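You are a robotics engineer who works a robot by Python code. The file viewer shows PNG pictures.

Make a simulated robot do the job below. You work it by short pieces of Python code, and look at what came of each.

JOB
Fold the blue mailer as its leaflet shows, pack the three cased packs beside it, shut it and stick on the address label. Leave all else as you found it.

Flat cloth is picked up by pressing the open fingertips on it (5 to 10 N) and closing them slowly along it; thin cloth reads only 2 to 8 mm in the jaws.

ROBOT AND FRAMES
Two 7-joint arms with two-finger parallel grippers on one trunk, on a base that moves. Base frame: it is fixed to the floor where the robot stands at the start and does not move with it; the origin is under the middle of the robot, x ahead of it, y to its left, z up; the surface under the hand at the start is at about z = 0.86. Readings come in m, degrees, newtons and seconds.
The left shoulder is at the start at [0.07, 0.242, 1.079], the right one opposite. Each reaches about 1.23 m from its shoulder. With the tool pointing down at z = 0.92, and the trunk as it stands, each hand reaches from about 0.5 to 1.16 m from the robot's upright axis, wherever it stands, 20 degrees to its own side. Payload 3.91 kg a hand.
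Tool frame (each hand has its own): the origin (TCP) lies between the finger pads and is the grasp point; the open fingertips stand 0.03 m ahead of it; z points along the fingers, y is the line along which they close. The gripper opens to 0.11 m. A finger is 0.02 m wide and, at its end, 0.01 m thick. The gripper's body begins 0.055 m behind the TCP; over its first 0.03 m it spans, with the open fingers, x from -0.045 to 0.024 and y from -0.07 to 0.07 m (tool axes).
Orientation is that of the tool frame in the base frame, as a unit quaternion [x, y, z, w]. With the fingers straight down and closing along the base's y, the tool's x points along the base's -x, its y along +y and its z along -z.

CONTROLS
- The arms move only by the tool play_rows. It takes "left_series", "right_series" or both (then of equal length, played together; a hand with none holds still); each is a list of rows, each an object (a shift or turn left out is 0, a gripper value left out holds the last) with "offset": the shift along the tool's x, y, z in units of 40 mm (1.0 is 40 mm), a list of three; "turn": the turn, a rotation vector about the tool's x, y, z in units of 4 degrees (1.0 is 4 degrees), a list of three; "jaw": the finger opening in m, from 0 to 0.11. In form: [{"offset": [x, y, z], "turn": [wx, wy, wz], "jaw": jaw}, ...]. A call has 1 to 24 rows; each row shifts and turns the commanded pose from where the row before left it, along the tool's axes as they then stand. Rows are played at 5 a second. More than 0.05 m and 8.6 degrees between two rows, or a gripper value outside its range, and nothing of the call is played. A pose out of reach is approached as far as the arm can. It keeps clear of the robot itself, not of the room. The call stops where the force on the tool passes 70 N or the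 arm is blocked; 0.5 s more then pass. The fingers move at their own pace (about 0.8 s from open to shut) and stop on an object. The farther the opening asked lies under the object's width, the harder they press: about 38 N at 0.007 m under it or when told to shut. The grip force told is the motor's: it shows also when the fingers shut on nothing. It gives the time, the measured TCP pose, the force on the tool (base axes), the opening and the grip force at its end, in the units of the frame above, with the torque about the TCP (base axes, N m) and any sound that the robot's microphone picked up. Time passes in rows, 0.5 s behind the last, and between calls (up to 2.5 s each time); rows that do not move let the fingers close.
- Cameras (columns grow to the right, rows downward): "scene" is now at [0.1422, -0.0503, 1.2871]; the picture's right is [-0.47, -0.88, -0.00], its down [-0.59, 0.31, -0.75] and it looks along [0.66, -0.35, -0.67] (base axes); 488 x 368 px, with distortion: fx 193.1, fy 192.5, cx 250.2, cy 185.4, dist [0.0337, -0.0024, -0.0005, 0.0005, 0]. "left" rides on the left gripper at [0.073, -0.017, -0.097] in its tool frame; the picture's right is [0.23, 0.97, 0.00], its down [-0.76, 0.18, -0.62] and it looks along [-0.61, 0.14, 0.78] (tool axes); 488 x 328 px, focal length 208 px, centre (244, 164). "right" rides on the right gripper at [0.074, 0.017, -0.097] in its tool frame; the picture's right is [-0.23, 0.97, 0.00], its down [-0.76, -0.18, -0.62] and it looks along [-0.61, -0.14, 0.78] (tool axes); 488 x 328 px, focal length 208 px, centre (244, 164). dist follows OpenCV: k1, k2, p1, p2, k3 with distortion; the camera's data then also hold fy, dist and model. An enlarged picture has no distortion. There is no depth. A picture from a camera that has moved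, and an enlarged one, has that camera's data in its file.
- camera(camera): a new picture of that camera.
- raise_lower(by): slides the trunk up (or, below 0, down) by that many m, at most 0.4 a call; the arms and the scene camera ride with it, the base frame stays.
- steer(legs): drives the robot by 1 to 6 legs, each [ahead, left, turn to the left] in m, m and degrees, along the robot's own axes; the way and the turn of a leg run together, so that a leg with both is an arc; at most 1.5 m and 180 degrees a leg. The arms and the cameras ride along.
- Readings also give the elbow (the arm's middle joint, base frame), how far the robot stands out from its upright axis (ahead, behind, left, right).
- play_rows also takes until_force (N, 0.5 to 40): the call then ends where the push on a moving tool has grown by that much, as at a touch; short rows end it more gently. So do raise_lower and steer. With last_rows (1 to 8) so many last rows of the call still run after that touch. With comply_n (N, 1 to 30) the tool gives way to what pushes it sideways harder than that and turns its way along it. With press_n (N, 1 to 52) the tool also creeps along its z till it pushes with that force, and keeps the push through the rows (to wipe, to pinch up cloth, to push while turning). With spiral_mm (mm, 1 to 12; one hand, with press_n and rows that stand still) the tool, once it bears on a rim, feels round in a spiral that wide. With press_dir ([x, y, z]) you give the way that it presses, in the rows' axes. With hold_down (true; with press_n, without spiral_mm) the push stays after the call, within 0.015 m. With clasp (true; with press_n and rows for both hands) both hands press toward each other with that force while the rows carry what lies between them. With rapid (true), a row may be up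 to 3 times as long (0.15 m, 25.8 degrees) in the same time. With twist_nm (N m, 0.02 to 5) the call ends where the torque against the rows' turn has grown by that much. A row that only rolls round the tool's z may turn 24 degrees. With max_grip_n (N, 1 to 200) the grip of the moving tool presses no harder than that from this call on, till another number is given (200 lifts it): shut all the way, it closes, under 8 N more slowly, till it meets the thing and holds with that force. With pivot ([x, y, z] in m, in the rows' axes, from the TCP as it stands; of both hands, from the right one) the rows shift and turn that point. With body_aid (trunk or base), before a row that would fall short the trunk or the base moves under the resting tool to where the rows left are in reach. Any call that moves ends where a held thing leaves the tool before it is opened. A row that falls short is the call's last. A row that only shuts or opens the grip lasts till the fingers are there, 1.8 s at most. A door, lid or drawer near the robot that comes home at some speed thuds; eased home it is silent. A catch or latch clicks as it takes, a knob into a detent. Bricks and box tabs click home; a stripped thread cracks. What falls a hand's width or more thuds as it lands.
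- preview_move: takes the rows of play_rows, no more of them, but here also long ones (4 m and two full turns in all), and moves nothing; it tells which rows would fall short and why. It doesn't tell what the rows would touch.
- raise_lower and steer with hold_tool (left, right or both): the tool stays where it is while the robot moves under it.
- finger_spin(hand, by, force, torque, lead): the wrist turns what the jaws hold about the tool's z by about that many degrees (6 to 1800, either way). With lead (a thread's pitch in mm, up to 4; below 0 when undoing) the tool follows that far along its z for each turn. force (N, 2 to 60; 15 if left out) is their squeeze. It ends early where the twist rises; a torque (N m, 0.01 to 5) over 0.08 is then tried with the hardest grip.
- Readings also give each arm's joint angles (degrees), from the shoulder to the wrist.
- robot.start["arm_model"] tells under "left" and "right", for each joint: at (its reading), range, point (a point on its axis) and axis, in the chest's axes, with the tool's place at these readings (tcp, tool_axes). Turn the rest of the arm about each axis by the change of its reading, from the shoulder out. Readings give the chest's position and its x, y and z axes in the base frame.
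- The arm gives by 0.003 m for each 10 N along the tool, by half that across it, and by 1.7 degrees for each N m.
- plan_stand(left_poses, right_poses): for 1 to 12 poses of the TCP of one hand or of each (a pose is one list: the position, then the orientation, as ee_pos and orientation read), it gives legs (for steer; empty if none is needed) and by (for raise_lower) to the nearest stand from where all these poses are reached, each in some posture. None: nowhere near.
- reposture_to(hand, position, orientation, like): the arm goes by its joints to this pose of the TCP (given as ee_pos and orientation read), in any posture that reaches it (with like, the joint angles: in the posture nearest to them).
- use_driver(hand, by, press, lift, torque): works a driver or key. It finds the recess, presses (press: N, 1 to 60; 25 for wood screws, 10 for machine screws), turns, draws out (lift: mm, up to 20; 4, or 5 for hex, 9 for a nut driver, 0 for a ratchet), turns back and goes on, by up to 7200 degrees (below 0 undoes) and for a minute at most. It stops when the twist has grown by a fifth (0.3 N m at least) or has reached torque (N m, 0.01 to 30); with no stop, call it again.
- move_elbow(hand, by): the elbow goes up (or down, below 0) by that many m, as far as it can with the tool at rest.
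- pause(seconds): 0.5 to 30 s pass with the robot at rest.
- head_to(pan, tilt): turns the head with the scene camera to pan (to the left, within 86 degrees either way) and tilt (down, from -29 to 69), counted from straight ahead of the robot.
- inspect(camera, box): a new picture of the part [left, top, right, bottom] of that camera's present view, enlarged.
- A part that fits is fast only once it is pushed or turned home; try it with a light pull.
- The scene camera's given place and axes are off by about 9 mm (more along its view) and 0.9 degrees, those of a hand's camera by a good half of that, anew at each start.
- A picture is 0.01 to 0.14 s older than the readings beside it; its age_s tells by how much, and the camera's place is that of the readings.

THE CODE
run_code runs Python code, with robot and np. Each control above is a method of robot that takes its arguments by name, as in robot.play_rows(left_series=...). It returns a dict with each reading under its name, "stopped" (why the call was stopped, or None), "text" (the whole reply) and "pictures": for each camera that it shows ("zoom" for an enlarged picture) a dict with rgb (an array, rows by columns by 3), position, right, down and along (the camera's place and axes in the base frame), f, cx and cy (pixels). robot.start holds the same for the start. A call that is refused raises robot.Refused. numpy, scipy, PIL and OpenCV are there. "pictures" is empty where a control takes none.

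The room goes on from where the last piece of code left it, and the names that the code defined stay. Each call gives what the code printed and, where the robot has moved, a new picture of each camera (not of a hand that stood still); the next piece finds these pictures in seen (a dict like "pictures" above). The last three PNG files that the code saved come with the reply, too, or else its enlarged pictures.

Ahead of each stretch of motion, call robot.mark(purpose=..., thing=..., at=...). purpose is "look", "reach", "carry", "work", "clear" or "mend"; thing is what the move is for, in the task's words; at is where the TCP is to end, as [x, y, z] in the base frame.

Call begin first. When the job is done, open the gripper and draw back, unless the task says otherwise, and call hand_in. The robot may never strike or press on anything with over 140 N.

Request:
begin()

```text
The code runs in /workdir/runs/start0.
t: 0.0
left_ee_pos: [0.7263, -0.1422, 1.1553]
left_orientation: [-0.002, 1.0, 0.001, -0.001]
left_contact_force: [-0.3, -0.2, 0.2]
left_moment: [0.03, -0.01, 0.01]
left_finger_gap: 0.1099
left_grasp_force: 0.1
left_joint angles: [99.0, 11.7, -71.7, 88.5, -81.5, 109.9, -100.2]
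left_elbow: [0.5981, 0.3176, 1.1741]
right_ee_pos: [0.4399, -0.5953, 1.0942]
right_orientation: [0.0, 1.0, 0.001, 0.0]
right_contact_force: [-0.3, 0.4, 0.6]
right_moment: [0.0, 0.0, -0.02]
right_finger_gap: 0.1098
right_grasp_force: 0.0
right_joint angles: [-66.0, 81.4, 95.9, 125.5, 104.8, -115.7, 30.1]
right_elbow: [0.0297, -0.7837, 1.0683]
trunk travel left (down, up): [-0.524, 0.416]
robot x, y, heading: [0.0005, 0.0024, -0.1]
stands out: [0.779, 0.27, 0.397, 0.868]
chest position: [0.0079, -0.007, 1.0788]
chest axes: [[1.0, 0.0, -0.0074], [0.0, 1.0, 0.0048], [0.0074, -0.0048, 1.0]]
head pan, tilt: [-28.1, 41.3]
at 0 s; pictures: scene, right, left
```

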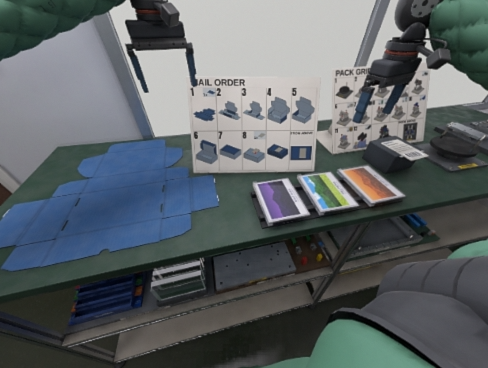

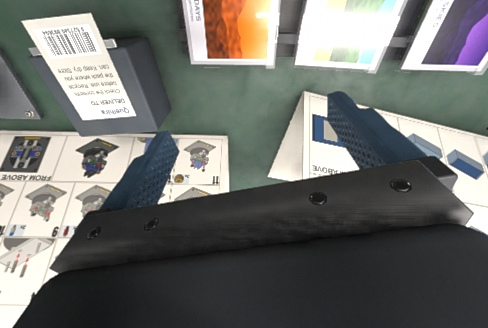

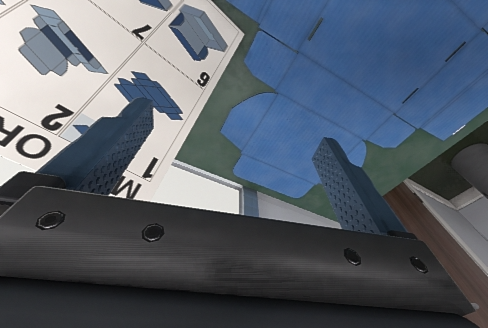

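```python
import numpy as np, cv2
from PIL import Image
print(robot.start.keys())
for k,v in robot.start.items():
    if k not in('pictures',): print(k, v)
for k,p in robot.start['pictures'].items():
    print(k,{a:b for a,b in p.items() if a!='rgb'})
r=robot.inspect(camera='scene',box=[185,70,325,180])
print(r['text'])
print({a:b for a,b in r['pictures']['zoom'].items() if a!='rgb'}, r['pictures']['zoom']['rgb'].shape)
```

```text
dict_keys(['stopped', 'text', 't', 'left_ee_pos', 'left_orientation', 'left_contact_force', 'left_moment', 'left_finger_gap', 'left_grasp_force', 'left_joint angles', 'left_elbow', 'right_ee_pos', 'right_orientation', 'right_contact_force', 'right_moment', 'right_finger_gap', 'right_grasp_force', 'right_joint angles', 'right_elbow', 'trunk travel left (down, up)', 'robot x, y, heading', 'stands out', 'chest position', 'chest axes', 'head pan, tilt', 'pictures', 'arm_model'])
stopped None
text t: 0.0
left_ee_pos: [0.7263, -0.1422, 1.1553]
left_orientation: [-0.002, 1.0, 0.001, -0.001]
left_contact_force: [-0.3, -0.2, 0.2]
left_moment: [0.03, -0.01, 0.01]
left_finger_gap: 0.1099
left_grasp_force: 0.1
left_joint angles: [99.0, 11.7, -71.7, 88.5, -81.5, 109.9, -100.2]
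left_elbow: [0.5981, 0.3176, 1.1741]
right_ee_pos: [0.4399, -0.5953, 1.0942]
right_orientation: [0.0, 1.0, 0.001, 0.0]
right_contact_force: [-0.3, 0.4, 0.6]
right_moment: [0.0, 0.0, -0.02]
right_finger_gap: 0.1098
right_grasp_force: 0.0
right_joint angles: [-66.0, 81.4, 95.9, 125.5, 104.8, -115.7, 30.1]
right_elbow: [0.0297, -0.7837, 1.0683]
trunk travel left (down, up): [-0.524, 0.416]
robot x, y, heading: [0.0005, 0.0024, -0.1]
stands out: [0.779, 0.27, 0.397, 0.868]
chest position: [0.0079, -0.007, 1.0788]
chest axes: [[1.0, 0.0, -0.0074], [0.0, 1.0, 0.0048], [0.0074, -0.0048, 1.0]]
head pan, tilt: [-28.1, 41.3]
t 0.0
left_ee_pos [0.7263, -0.1422, 1.1553]
left_orientation [-0.002, 1.0, 0.001, -0.001]
left_contact_force [-0.3, -0.2, 0.2]
left_moment [0.03, -0.01, 0.01]
left_finger_gap 0.1099
left_grasp_force 0.1
left_joint angles [99.0, 11.7, -71.7, 88.5, -81.5, 109.9, -100.2]
left_elbow [0.5981, 0.3176, 1.1741]
right_ee_pos [0.4399, -0.5953, 1.0942]
right_orientation [0.0, 1.0, 0.001, 0.0]
right_contact_force [-0.3, 0.4, 0.6]
right_moment [0.0, 0.0, -0.02]
right_finger_gap 0.1098
right_grasp_force 0.0
right_joint angles [-66.0, 81.4, 95.9, 125.5, 104.8, -115.7, 30.1]
right_elbow [0.0297, -0.7837, 1.0683]
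trunk travel left (down, up) [-0.524, 0.416]
robot x, y, heading [0.0005, 0.0024, -0.1]
stands out [0.779, 0.27, 0.397, 0.868]
chest position [0.0079, -0.007, 1.0788]
chest axes [[1.0, 0.0, -0.0074], [0.0, 1.0, 0.0048], [0.0074, -0.0048, 1.0]]
head pan, tilt [-28.1, 41.3]
arm_model {'left': {'at': [99.03, 11.66, -71.71, 88.51, -81.47, 109.86, -100.2], 'range': [[-66.0, 170.0], [-23.0, 147.0], [-147.0, 147.0], [2.0, 144.0], [-164.0, 164.0], [-115.0, 115.0], [-172.0, 172.0]], 'point': [[0.062, 0.161, 0.0004], [0.062, 0.2477, 0.0], [0.2188, 0.2806, 0.0259], [0.5896, 0.3229, 0.0993], [0.6513, 0.184, 0.1607], [0.7066, -0.1292, 0.2794], [0.7073, -0.1297, 0.2244]], 'axis': [[0.0, -1.0, 0.0048], [-0.1642, 0.0047, 0.9864], [-0.9661, -0.2029, -0.1598], [0.2185, -0.3117, -0.9247], [-0.1628, 0.9227, -0.3495], [0.9839, 0.1782, 0.012], [-0.0136, 0.0082, 0.9999]], 'slides': [False, False, False, False, False, False, False], 'tcp': [0.7092, -0.1308, 0.0894], 'tool_axes': [[-0.9999, -0.0011, -0.0136], [-0.001, 1.0, -0.0082], [0.0136, -0.0082, -0.9999]]}, 'right': {'at': [-66.01, 81.42, 95.87, 125.5, 104.85, -115.67, 30.07], 'range': [[-66.0, 170.0], [-23.0, 147.0], [-147.0, 147.0], [2.0, 144.0], [-164.0, 164.0], [-115.0, 115.0], [-172.0, 172.0]], 'point': [[0.062, -0.1507, 0.0019], [0.062, -0.2373, 0.0023], [0.04, -0.3978, -0.0069], [0.0202, -0.7776, -0.0099], [0.1581, -0.7379, 0.0696], [0.4207, -0.5833, 0.2191], [0.4215, -0.5838, 0.1641]], 'axis': [[0.0, -1.0, 0.0048], [-0.4133, 0.0044, 0.9106], [-0.1359, -0.9891, -0.0569], [-0.5032, 0.0194, 0.8639], [0.7737, 0.4555, 0.4404], [0.5011, -0.8653, 0.0147], [0.0144, -0.0087, -0.9999]], 'slides': [False, False, False, False, False, False, False], 'tcp': [0.4234, -0.5849, 0.0291], 'tool_axes': [[-0.9999, -0.0002, -0.0144], [-0.0001, 1.0, -0.0087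], [0.0144, -0.0087, -0.9999]]}}
scene {'position': array([ 0.1422, -0.0503,  1.2871]), 'right': array([-4.711e-01, -8.821e-01, -7.000e-04]), 'down': array([-0.5875,  0.3145, -0.7456]), 'along': array([ 0.6579, -0.3508, -0.6664]), 'f': 193.1, 'cx': 250.2, 'cy': 185.4, 'fy': 192.5, 'dist': array([ 0.0337, -0.0024, -0.0005,  0.0005,  0.    ]), 'model': 'radial', 'age_s': 0.029}
right {'position': array([ 0.3655, -0.5777,  1.1913]), 'right': array([0.2259, 0.9741, 0.001 ]), 'down': array([ 0.7615, -0.1773,  0.6234]), 'along': array([ 0.6074, -0.1401, -0.7819]), 'f': 207.8, 'cx': 244.0, 'cy': 164.0, 'age_s': 0.017}
left {'position': array([ 0.6545, -0.1595,  1.2537]), 'right': array([-0.2286,  0.9735,  0.0014]), 'down': array([0.7614, 0.1779, 0.6234]), 'along': array([ 0.6066,  0.1435, -0.7819]), 'f': 207.8, 'cx': 244.0, 'cy': 164.0, 'age_s': 0.034}
3.42 times; it has an f, cx and cy of its own
{'position': array([ 0.1422, -0.0503,  1.2871]), 'right': array([-4.711e-01, -8.821e-01, -7.000e-04]), 'down': array([-0.5875,  0.3145, -0.7456]), 'along': array([ 0.6579, -0.3508, -0.6664]), 'f': 659.8, 'cx': 227.8, 'cy': 390.6, 'age_s': 0.029} (372, 488, 3)
at 0 s; pictures: 002_zoom.png
```

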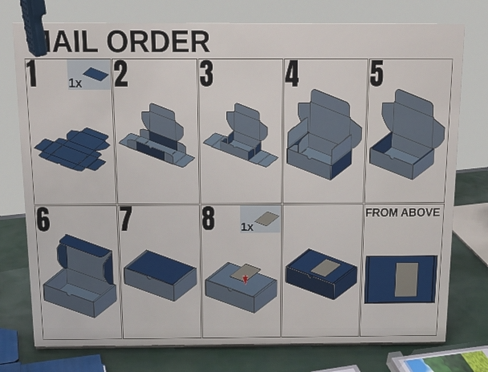

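```python
def save(name,rgb,s=1):
    im=Image.fromarray(np.asarray(rgb).astype(np.uint8))
    if s!=1: im=im.resize((int(im.width*s),int(im.height*s)),Image.LANCZOS)
    im.save(name)
ims=[]
for b in ([188,84,242,130],[238,84,292,130],[268,84,322,130],[188,127,242,173],[238,127,292,173],[268,127,322,173]):
    r=robot.inspect(camera='scene',box=b); ims.append(r['pictures']['zoom']['rgb']); print(r['text'],ims[-1].shape)
save('a.png',np.hstack(ims[:3]),1.3); save('b.png',np.hstack(ims[3:]),1.3)
```

```text
8.19 times; it has an f, cx and cy of its own (372, 488, 3)
8.20 times; it has an f, cx and cy of its own (372, 488, 3)
8.16 times; it has an f, cx and cy of its own (372, 488, 3)
8.09 times; it has an f, cx and cy of its own (372, 488, 3)
8.09 times; it has an f, cx and cy of its own (372, 488, 3)
8.11 times; it has an f, cx and cy of its own (372, 488, 3)
at 0 s; pictures: a.png, b.png
```

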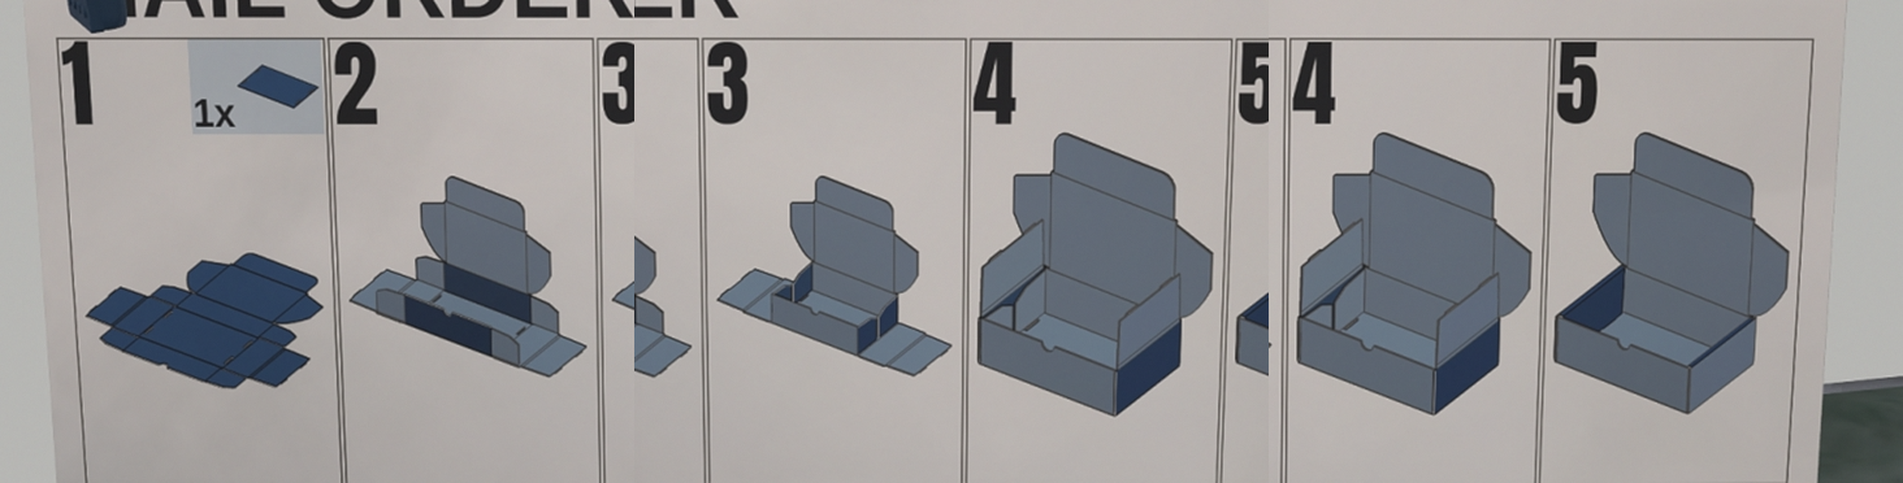

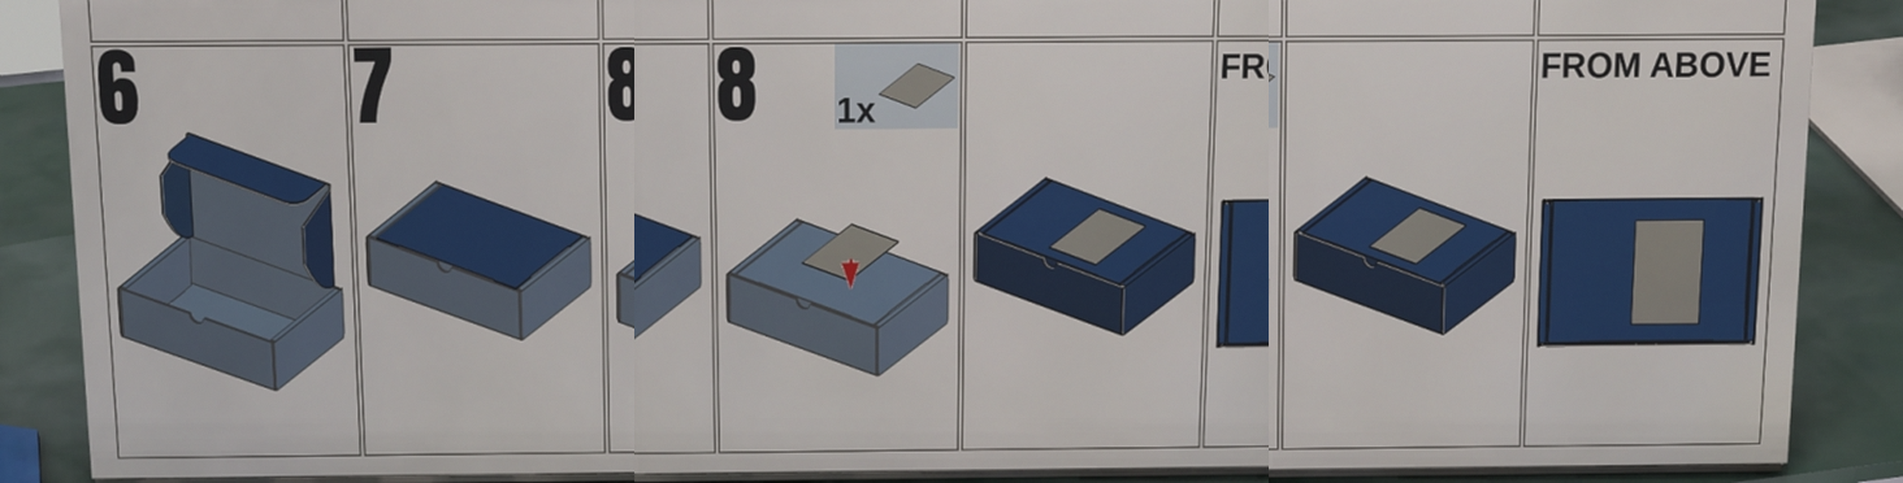

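```python
Z={}
for n,b in dict(blank=[0,125,235,290],bl1=[0,170,120,280],bl2=[100,160,230,260],bl3=[60,130,200,215],packs=[240,155,410,235],lab=[350,125,450,190]).items():
    r=robot.inspect(camera='scene',box=b); Z[n]=r['pictures']['zoom']; print(n,r['text'])
save('a.png',Z['blank']['rgb'],2.5); save('b.png',np.hstack([Z['packs']['rgb'],Z['lab']['rgb']]),2)
```

```text
blank 2.17 times; it has an f, cx and cy of its own
bl1 3.44 times; it has an f, cx and cy of its own
bl2 3.73 times; it has an f, cx and cy of its own
bl3 3.61 times; it has an f, cx and cy of its own
packs 2.93 times; it has an f, cx and cy of its own
lab 5.14 times; it has an f, cx and cy of its own
at 0 s; pictures: a.png, b.png
```

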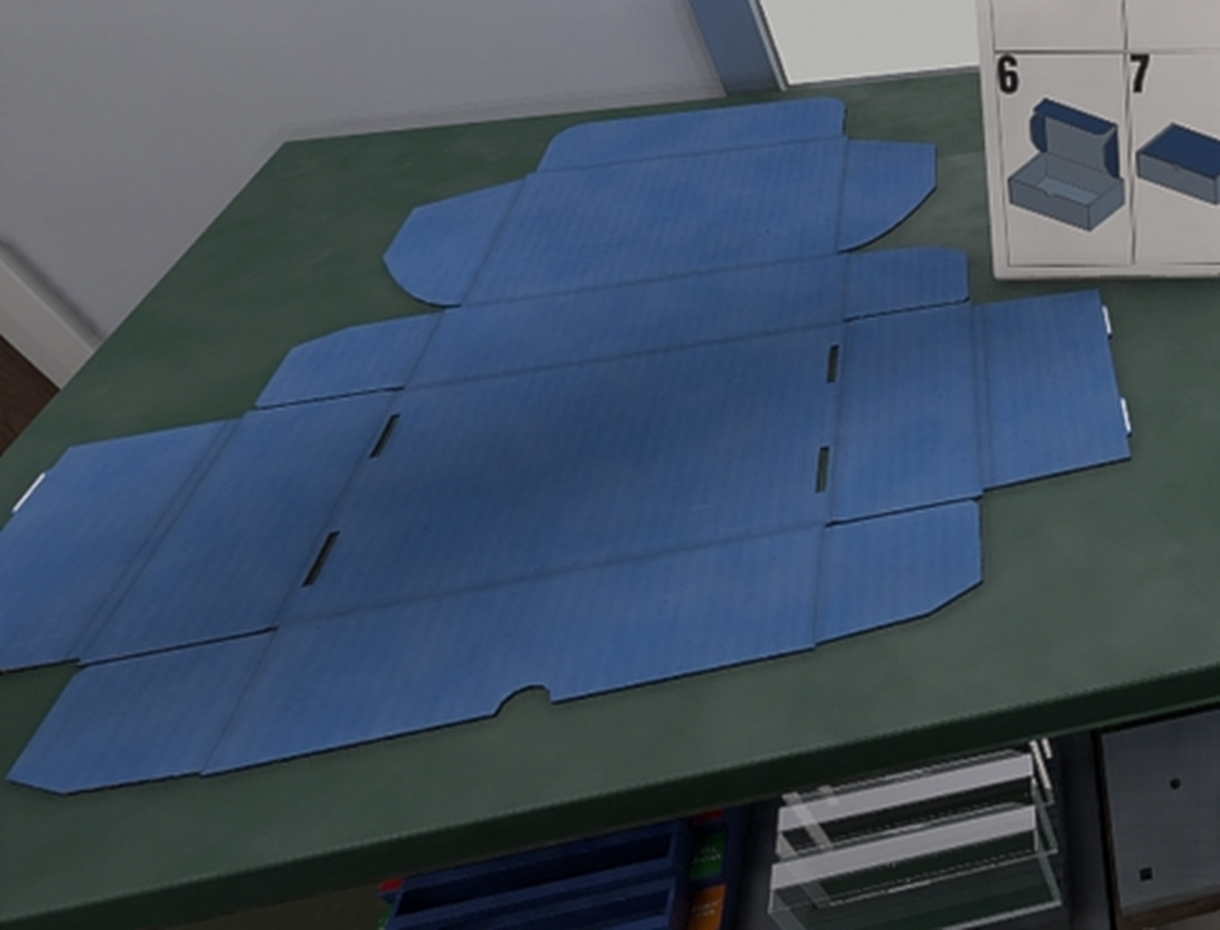

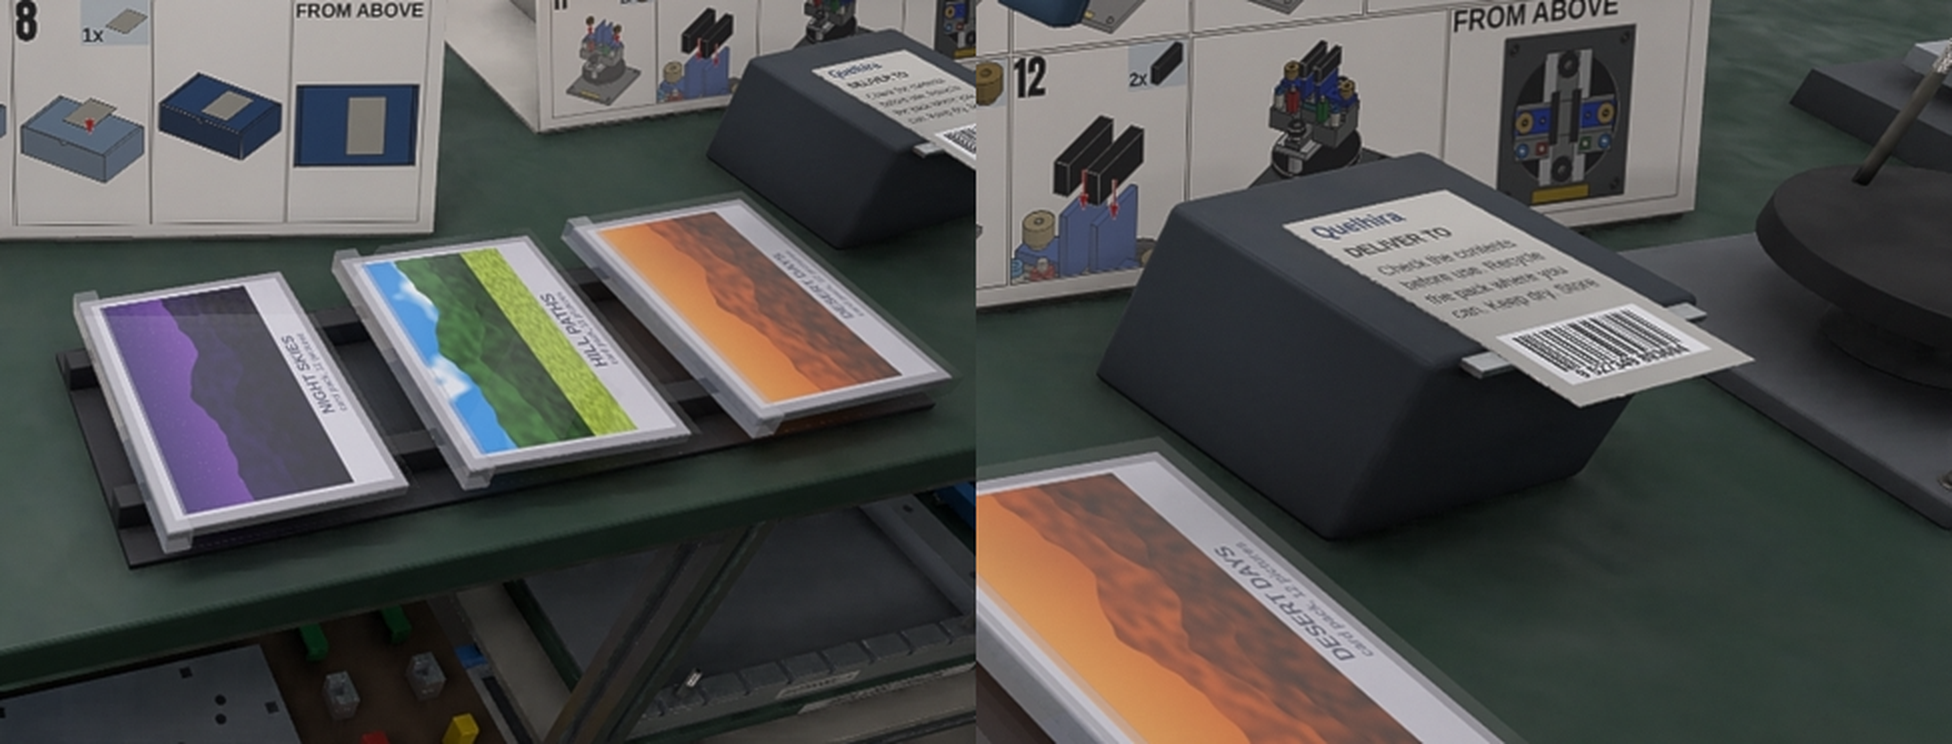

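```python
from scipy.spatial.transform import Rotation as Rot
def proj(p,P):
    P=np.asarray(P,float); d=P-p['position']
    x=d@p['right']; y=d@p['down']; z=d@p['along']
    x=x/z; y=y/z
    if p.get('dist') is not None:
        k1,k2,p1,p2,k3=p['dist']; r2=x*x+y*y; s=1+k1*r2+k2*r2*r2+k3*r2**3
        x,y=x*s+2*p1*x*y+p2*(r2+2*x*x), y*s+p1*(r2+2*y*y)+2*p2*x*y
    u=p['cx']+p['f']*x; v=p['cy']+p.get('fy',p['f'])*y
    u=np.where(z>0,u,-1e4)
    return np.stack([u,v],-1)
def ray(p,u,v):
    x=(u-p['cx'])/p['f']; y=(v-p['cy'])/p.get('fy',p['f'])
    if p.get('dist') is not None:
        q=cv2.undistortPoints(np.array([[[x,y]]],float),np.eye(3),np.array(p['dist'],float))[0,0]; x,y=q
    d=x*p['right']+y*p['down']+p['along']; return d/np.linalg.norm(d)
def hit(p,u,v,z=0.86):
    d=ray(p,u,v); return p['position']+d*(z-p['position'][2])/d[2]
def ortho(ps,x0,x1,y0,y1,z,res=0.001,grid=0.05):
    if isinstance(ps,dict): ps=[ps]
    xs=np.arange(x1,x0,-res); ys=np.arange(y1,y0,-res)
    X,Y=np.meshgrid(xs,ys,indexing='ij'); P=np.stack([X,Y,np.full_like(X,z)],-1)
    out=np.zeros(X.shape+(3,),np.uint8)
    for p in ps:
        uv=proj(p,P).astype(np.float32)-0.5; h,w=p['rgb'].shape[:2]
        im=cv2.remap(np.ascontiguousarray(p['rgb']).astype(np.uint8),uv[...,0],uv[...,1],cv2.INTER_CUBIC)
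        m=(uv[...,0]>0)&(uv[...,0]<w-1)&(uv[...,1]>0)&(uv[...,1]<h-1); out[m]=im[m]
    if grid:
        for x in np.arange(np.ceil(x0/grid)*grid,x1,grid):
            r=int(round((x1-x)/res)); cv2.line(out,(0,r),(12,r),(255,255,0),1); cv2.putText(out,'%.2f'%x,(14,r+4),0,0.4,(255,255,0),1)
            for y in np.arange(np.ceil(y0/grid)*grid,y1,grid):
                c=int(round((y1-y)/res)); cv2.drawMarker(out,(c,r),(255,255,0),cv2.MARKER_CROSS,5,1)
        for y in np.arange(np.ceil(y0/grid)*grid,y1,grid):
            c=int(round((y1-y)/res)); cv2.putText(out,'%.2f'%y,(c-18,12),0,0.4,(255,255,0),1)
    return out
S0=robot.start['pictures']
o=ortho([S0['scene'],Z['blank'],Z['bl1'],Z['bl2'],Z['bl3'],Z['packs'],Z['lab']],0.2,1.15,-0.95,0.55,0.86,0.001)
save('a.png',o)
save('b.png',ortho([S0['left']],0.2,1.15,-0.95,0.55,0.86,0.001))
save('c.png',ortho([S0['right']],0.2,1.15,-0.95,0.55,0.86,0.001))
```

```text
at 0 s; pictures: a.png, b.png, c.png
```

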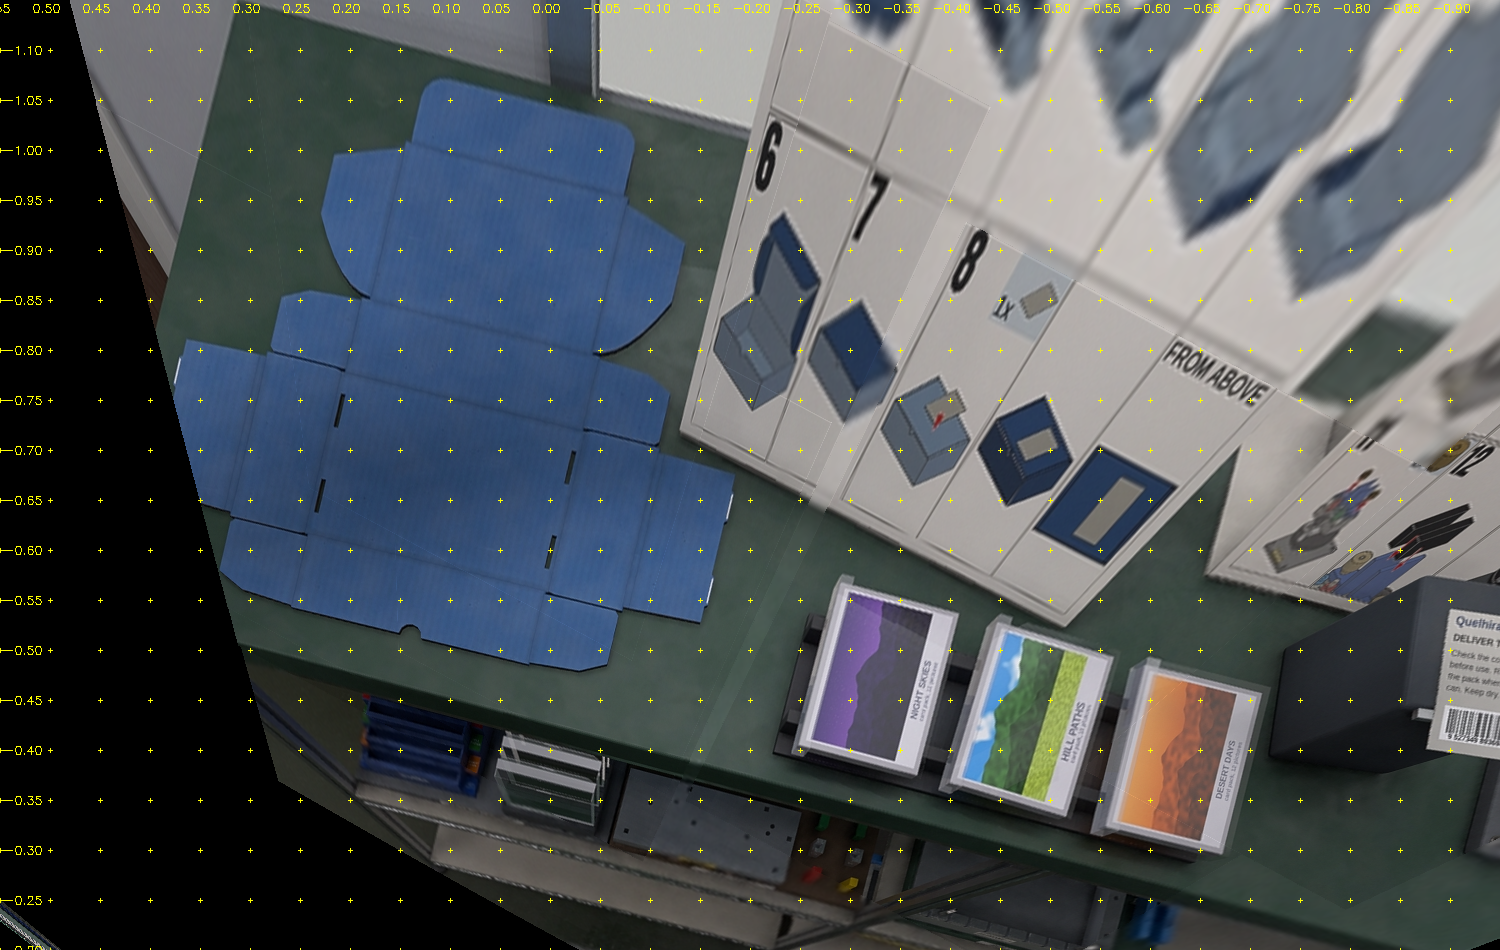

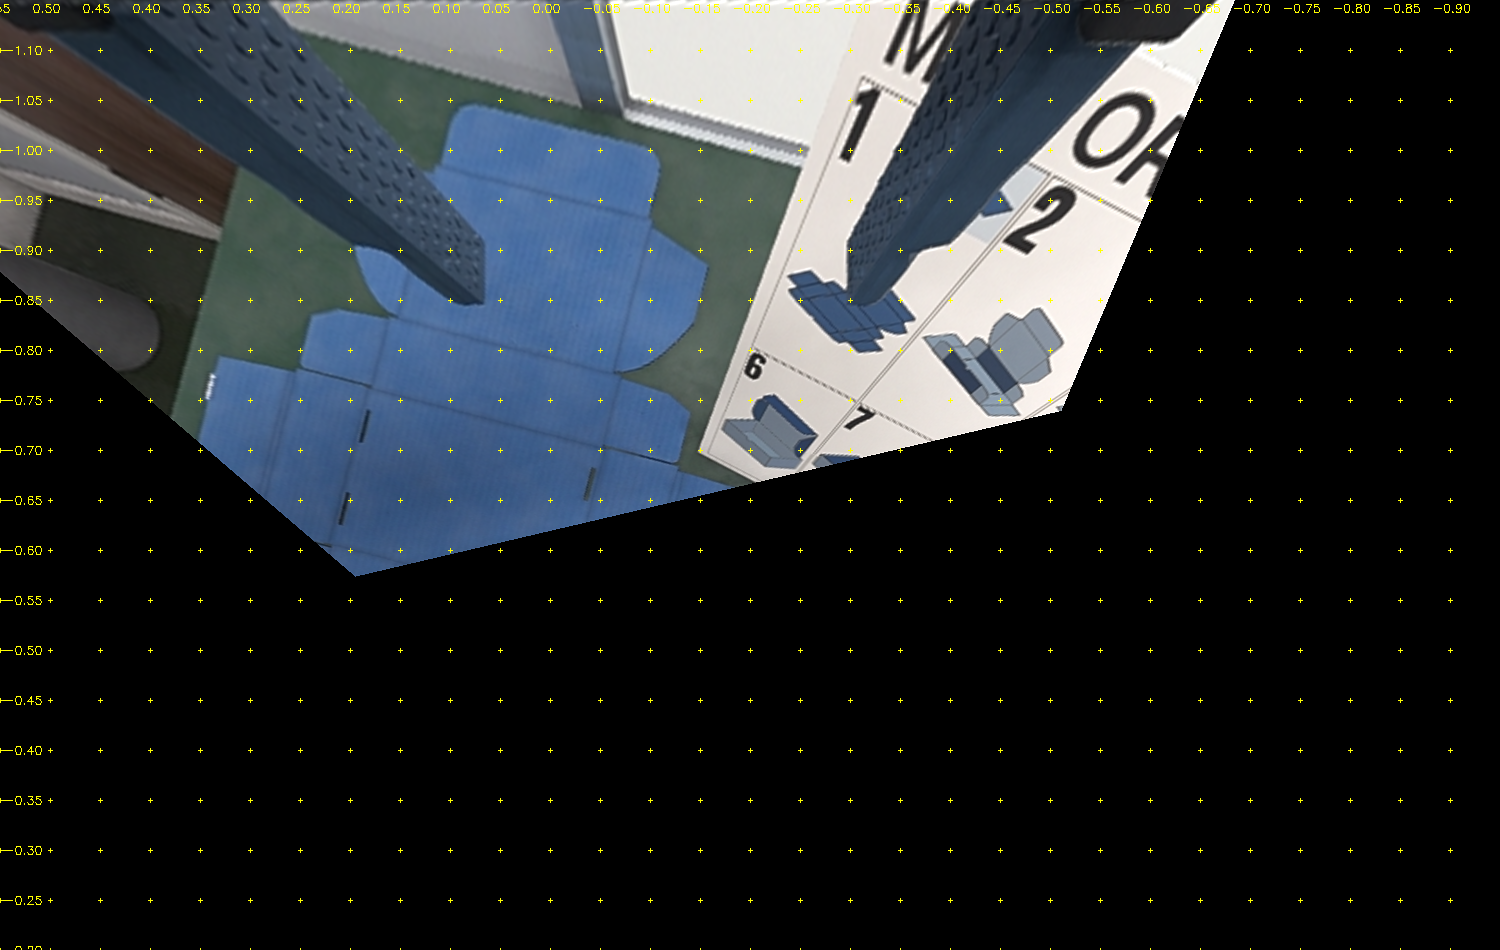

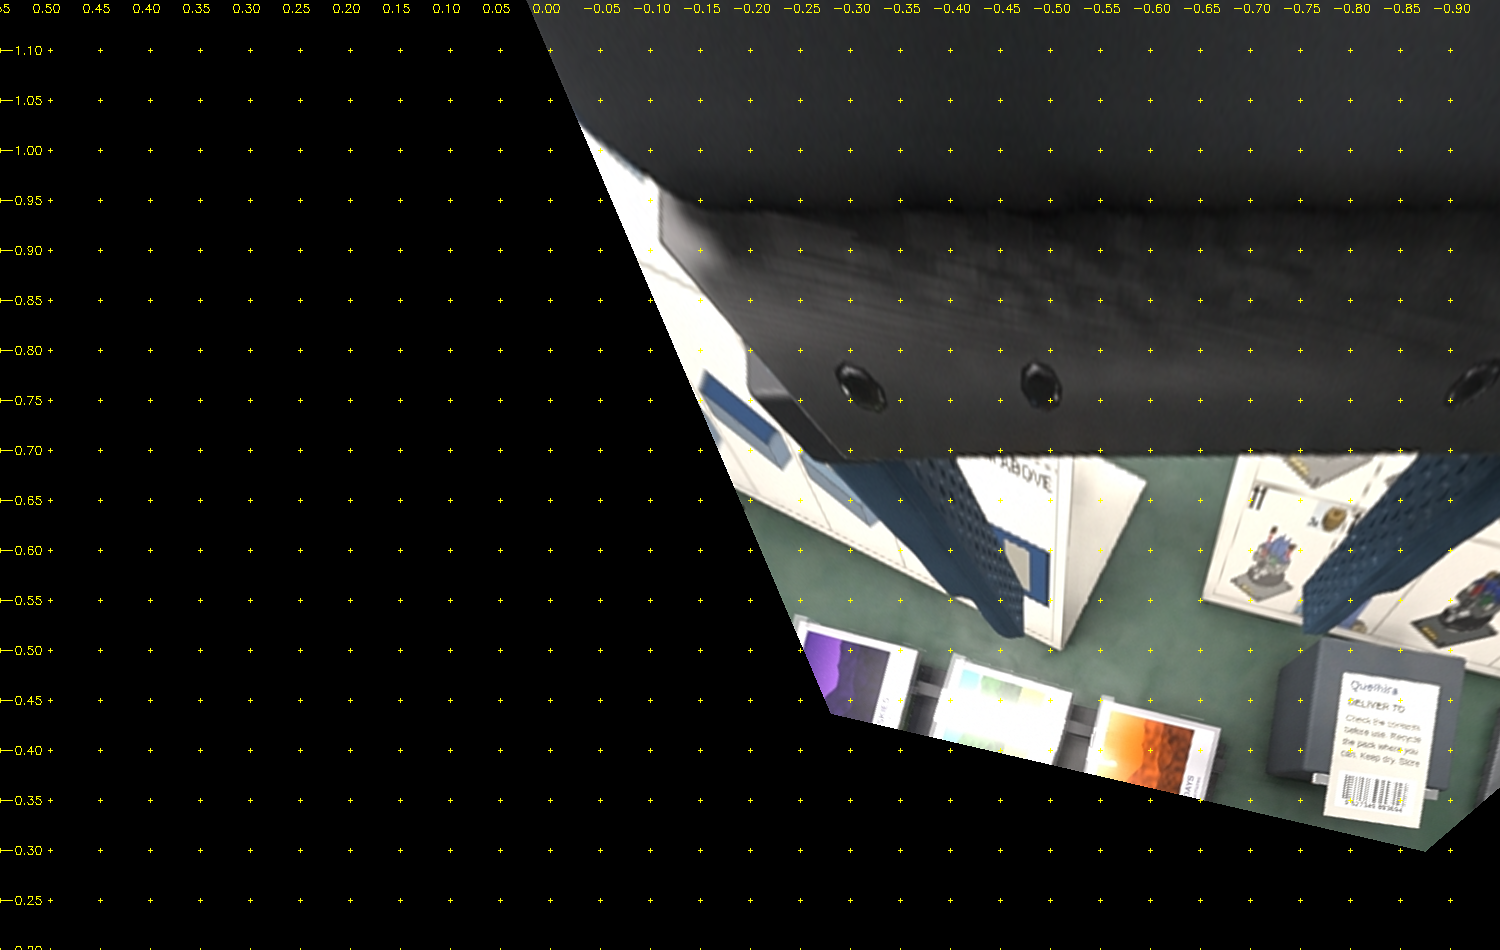

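```python
for n,b in dict(lh=[115,0,215,100],rh=[340,30,450,130],lf=[120,40,205,100],rf=[345,70,425,130],e1=[80,220,160,275],e2=[150,170,230,230],e3=[120,135,200,195],e4=[0,225,70,280]).items():
    r=robot.inspect(camera='scene',box=b); Z[n]=r['pictures']['zoom']; print(n,r['text'])
save('a.png',np.vstack([np.hstack([Z['lh']['rgb'],Z['rh']['rgb']]),np.hstack([Z['lf']['rgb'],Z['rf']['rgb']])]),1.8)
save('b.png',np.vstack([np.hstack([Z['e1']['rgb'],Z['e2']['rgb']]),np.hstack([Z['e3']['rgb'],Z['e4']['rgb']])]),1.8)
```

```text
lh 3.85 times; it has an f, cx and cy of its own
rh 3.80 times; it has an f, cx and cy of its own
lf 5.86 times; it has an f, cx and cy of its own
rf 6.26 times; it has an f, cx and cy of its own
e1 6.31 times; it has an f, cx and cy of its own
e2 6.16 times; it has an f, cx and cy of its own
e3 6.22 times; it has an f, cx and cy of its own
e4 6.90 times; it has an f, cx and cy of its own
at 0 s; pictures: a.png, b.png
```

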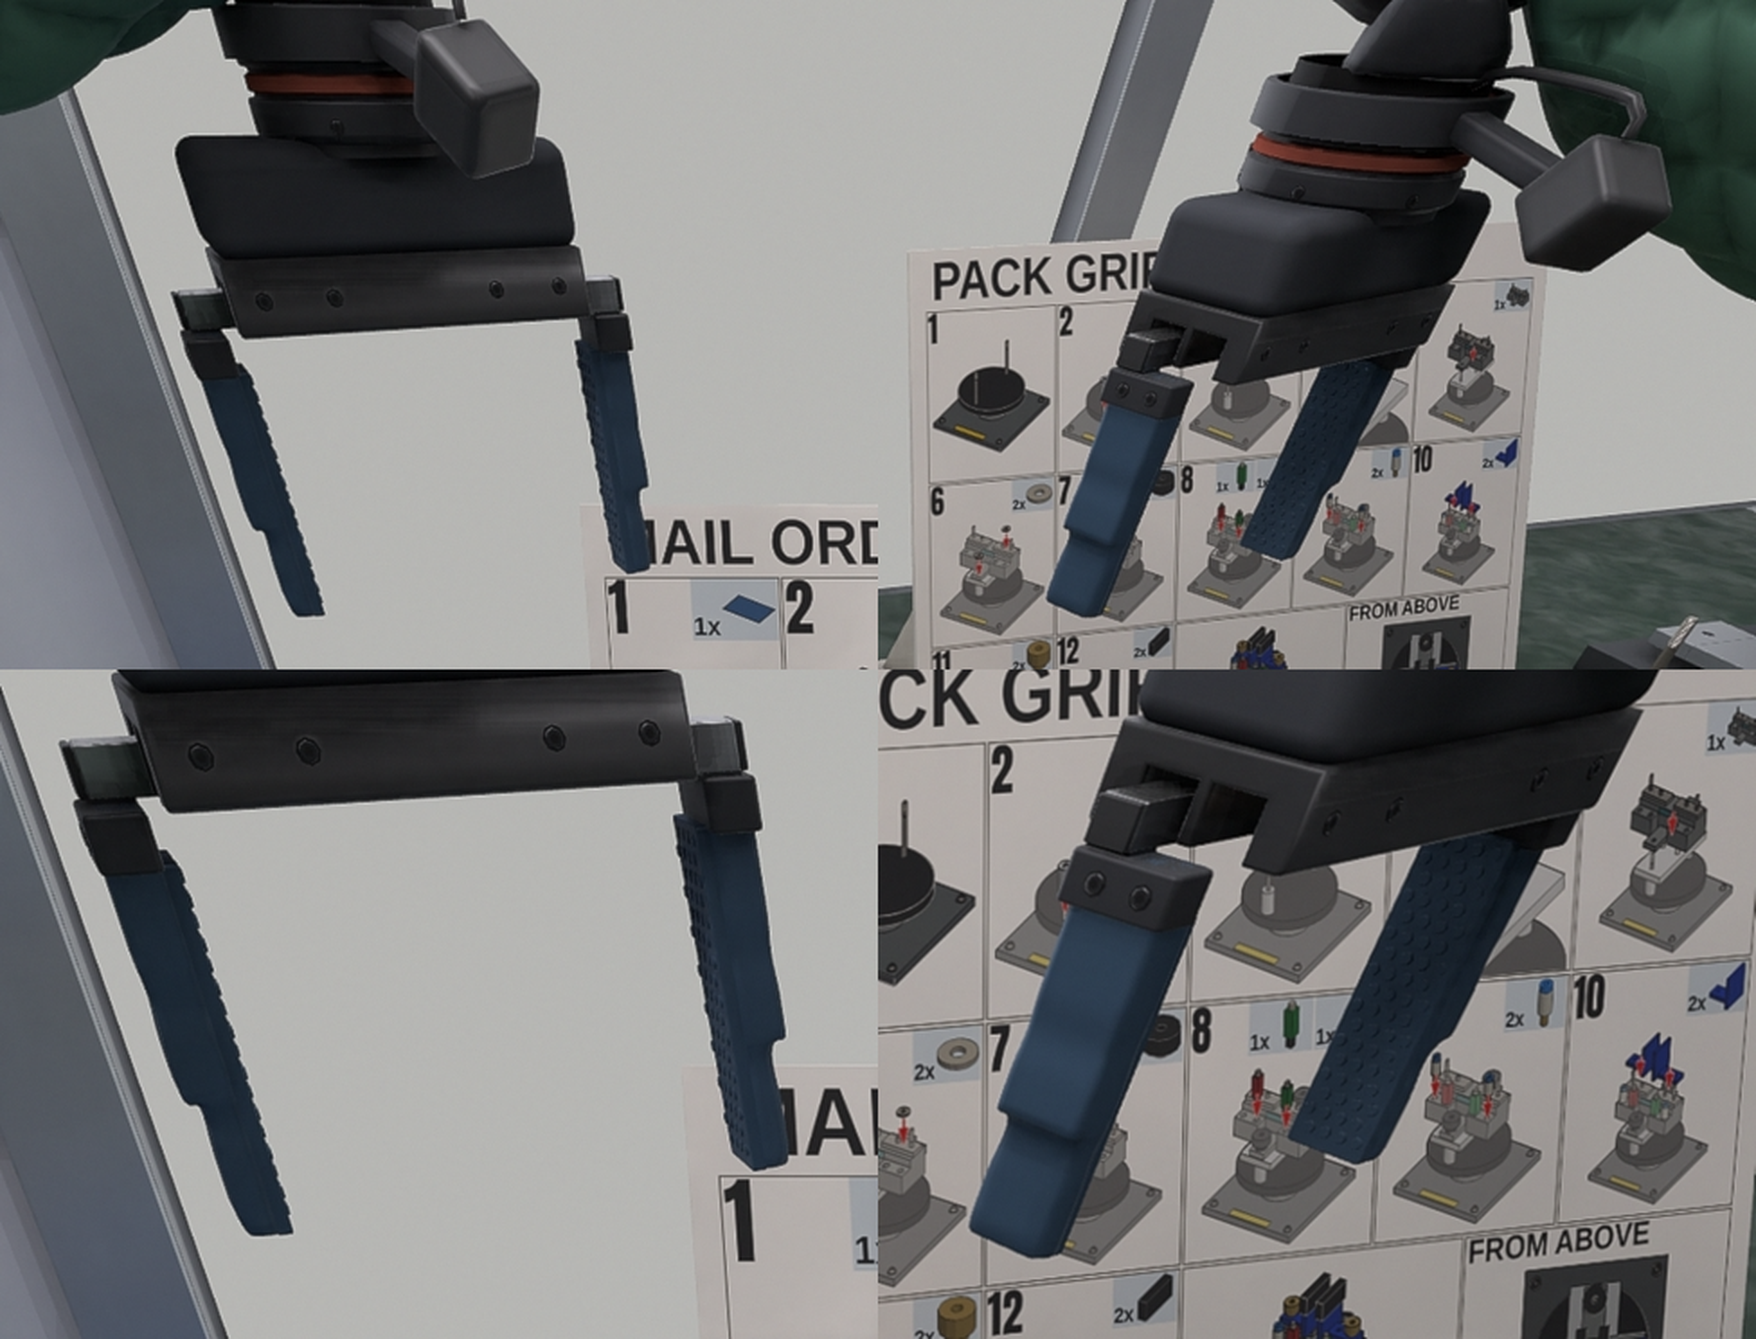

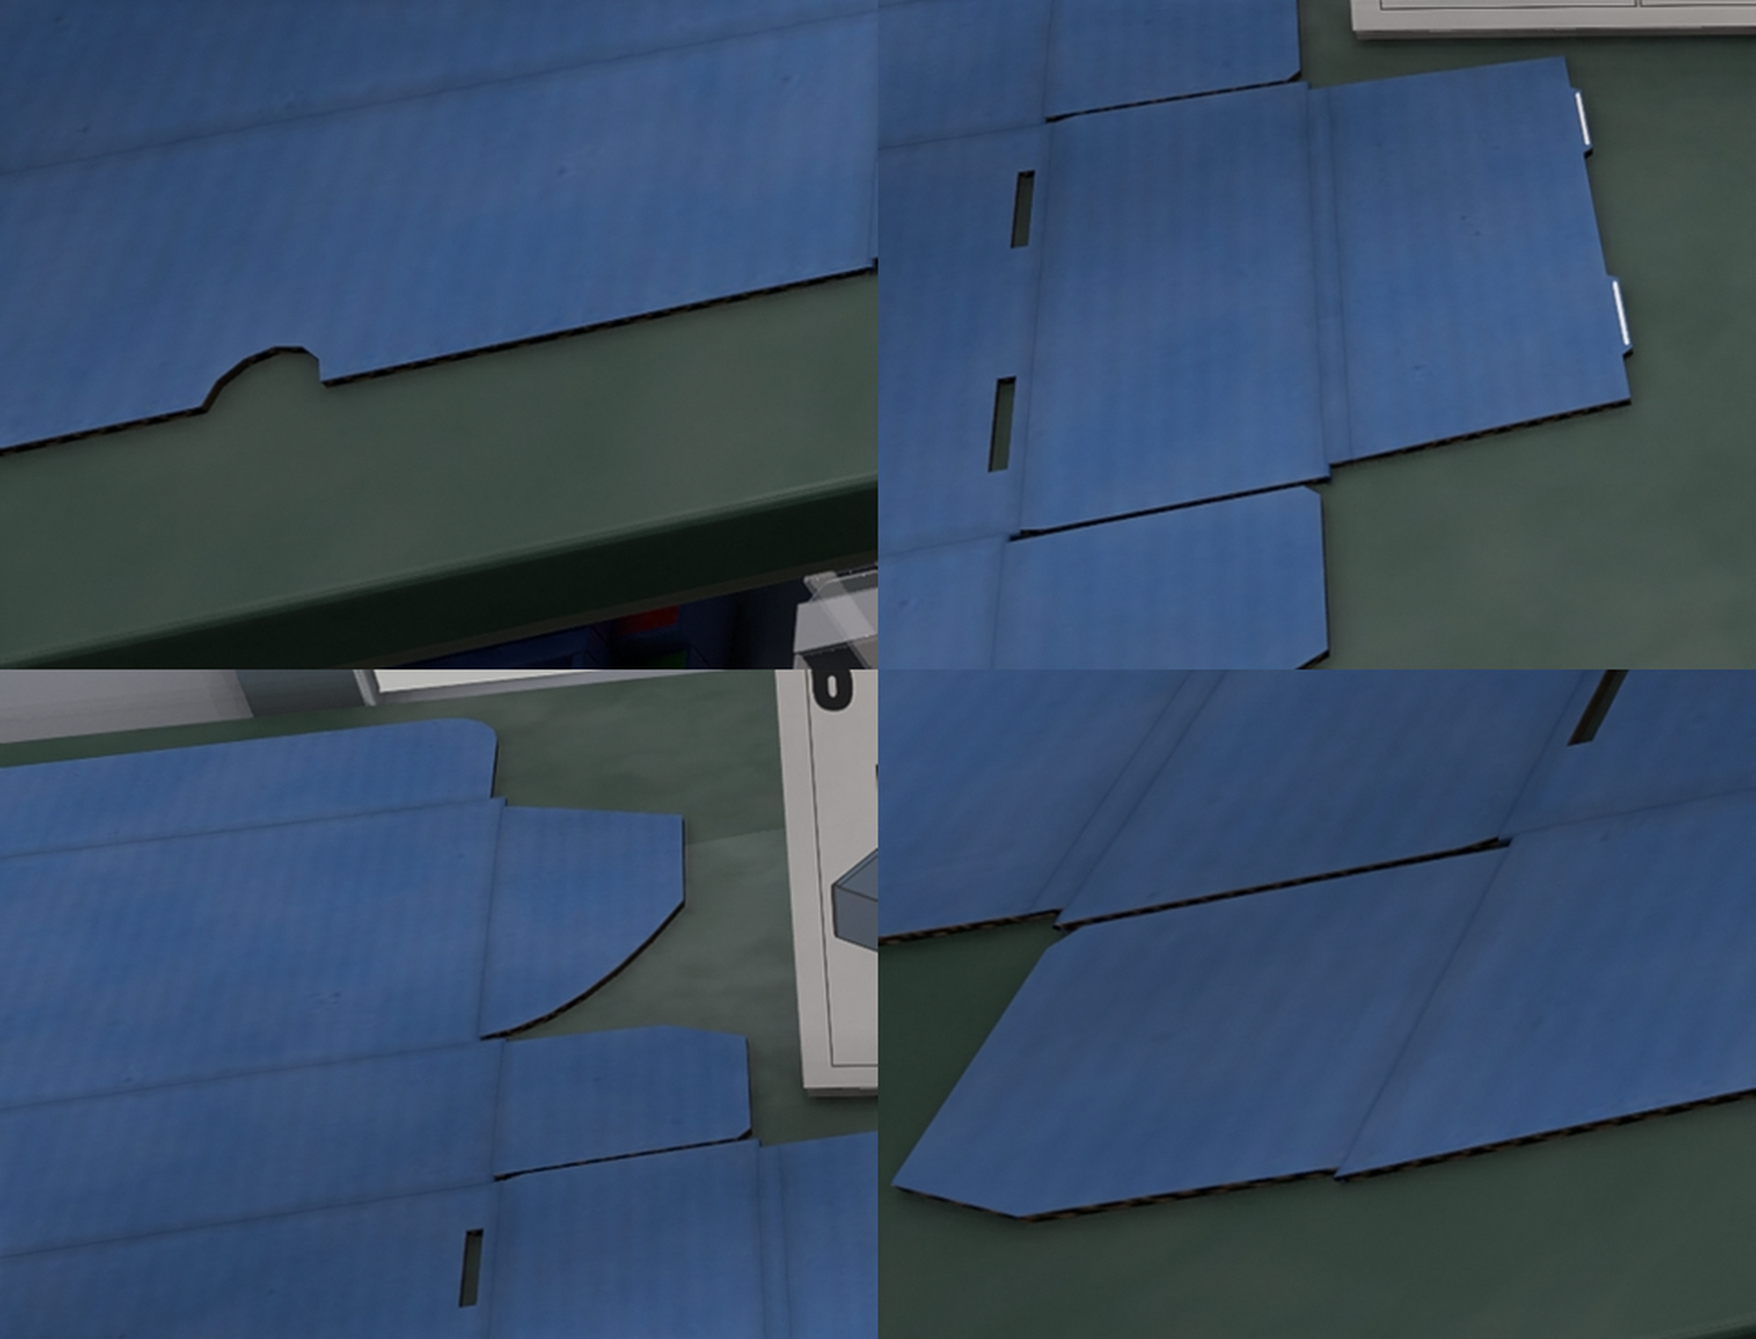

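```python
ST=dict(robot.start)
def pose(h,st=None):
    st=st or ST
    return np.array(st[h+'_ee_pos'],float),Rot.from_quat(st[h+'_orientation']).as_matrix()
def finger_pts(h,st=None):
    st=st or ST
    p,R=pose(h,st); g=st[h+'_finger_gap']/2
    L=[]
    for s in(-1,1):
        for x in(-.01,.01):
            for y in (g,g+.01): L.append(p+R@np.array([x,s*y,.03]))
    return np.array(L)
def overlay(p,pts,s=2,col=(255,0,0),lab=False,im=None):
    if im is None: im=cv2.resize(np.ascontiguousarray(p['rgb']).astype(np.uint8),None,fx=s,fy=s,interpolation=cv2.INTER_CUBIC)
    for i,q in enumerate(proj(p,pts)):
        if abs(q[0])<5000 and abs(q[1])<5000:
            c=(int(q[0]*s),int(q[1]*s)); cv2.circle(im,c,2,col,-1)
            if lab: cv2.putText(im,str(i),(c[0]+3,c[1]-3),0,0.45,col,1)
    return im
a=np.hstack([overlay(Z['lf'],finger_pts('left'),lab=True),overlay(Z['rf'],finger_pts('right'),lab=True)])
save('a.png',a)
for n,c,b in (('l1','left',[100,70,190,130]),('l2','left',[285,115,375,175]),('r1','right',[120,105,210,165]),('r2','right',[295,70,385,130])):
    Z[n]=robot.inspect(camera=c,box=b)['pictures']['zoom']
save('b.png',np.vstack([np.hstack([overlay(Z[k],finger_pts('left'),lab=True) for k in('l1','l2')]),np.hstack([overlay(Z[k],finger_pts('right'),lab=True) for k in('r1','r2')])]))
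```

```text
at 0 s; pictures: a.png, b.png
```

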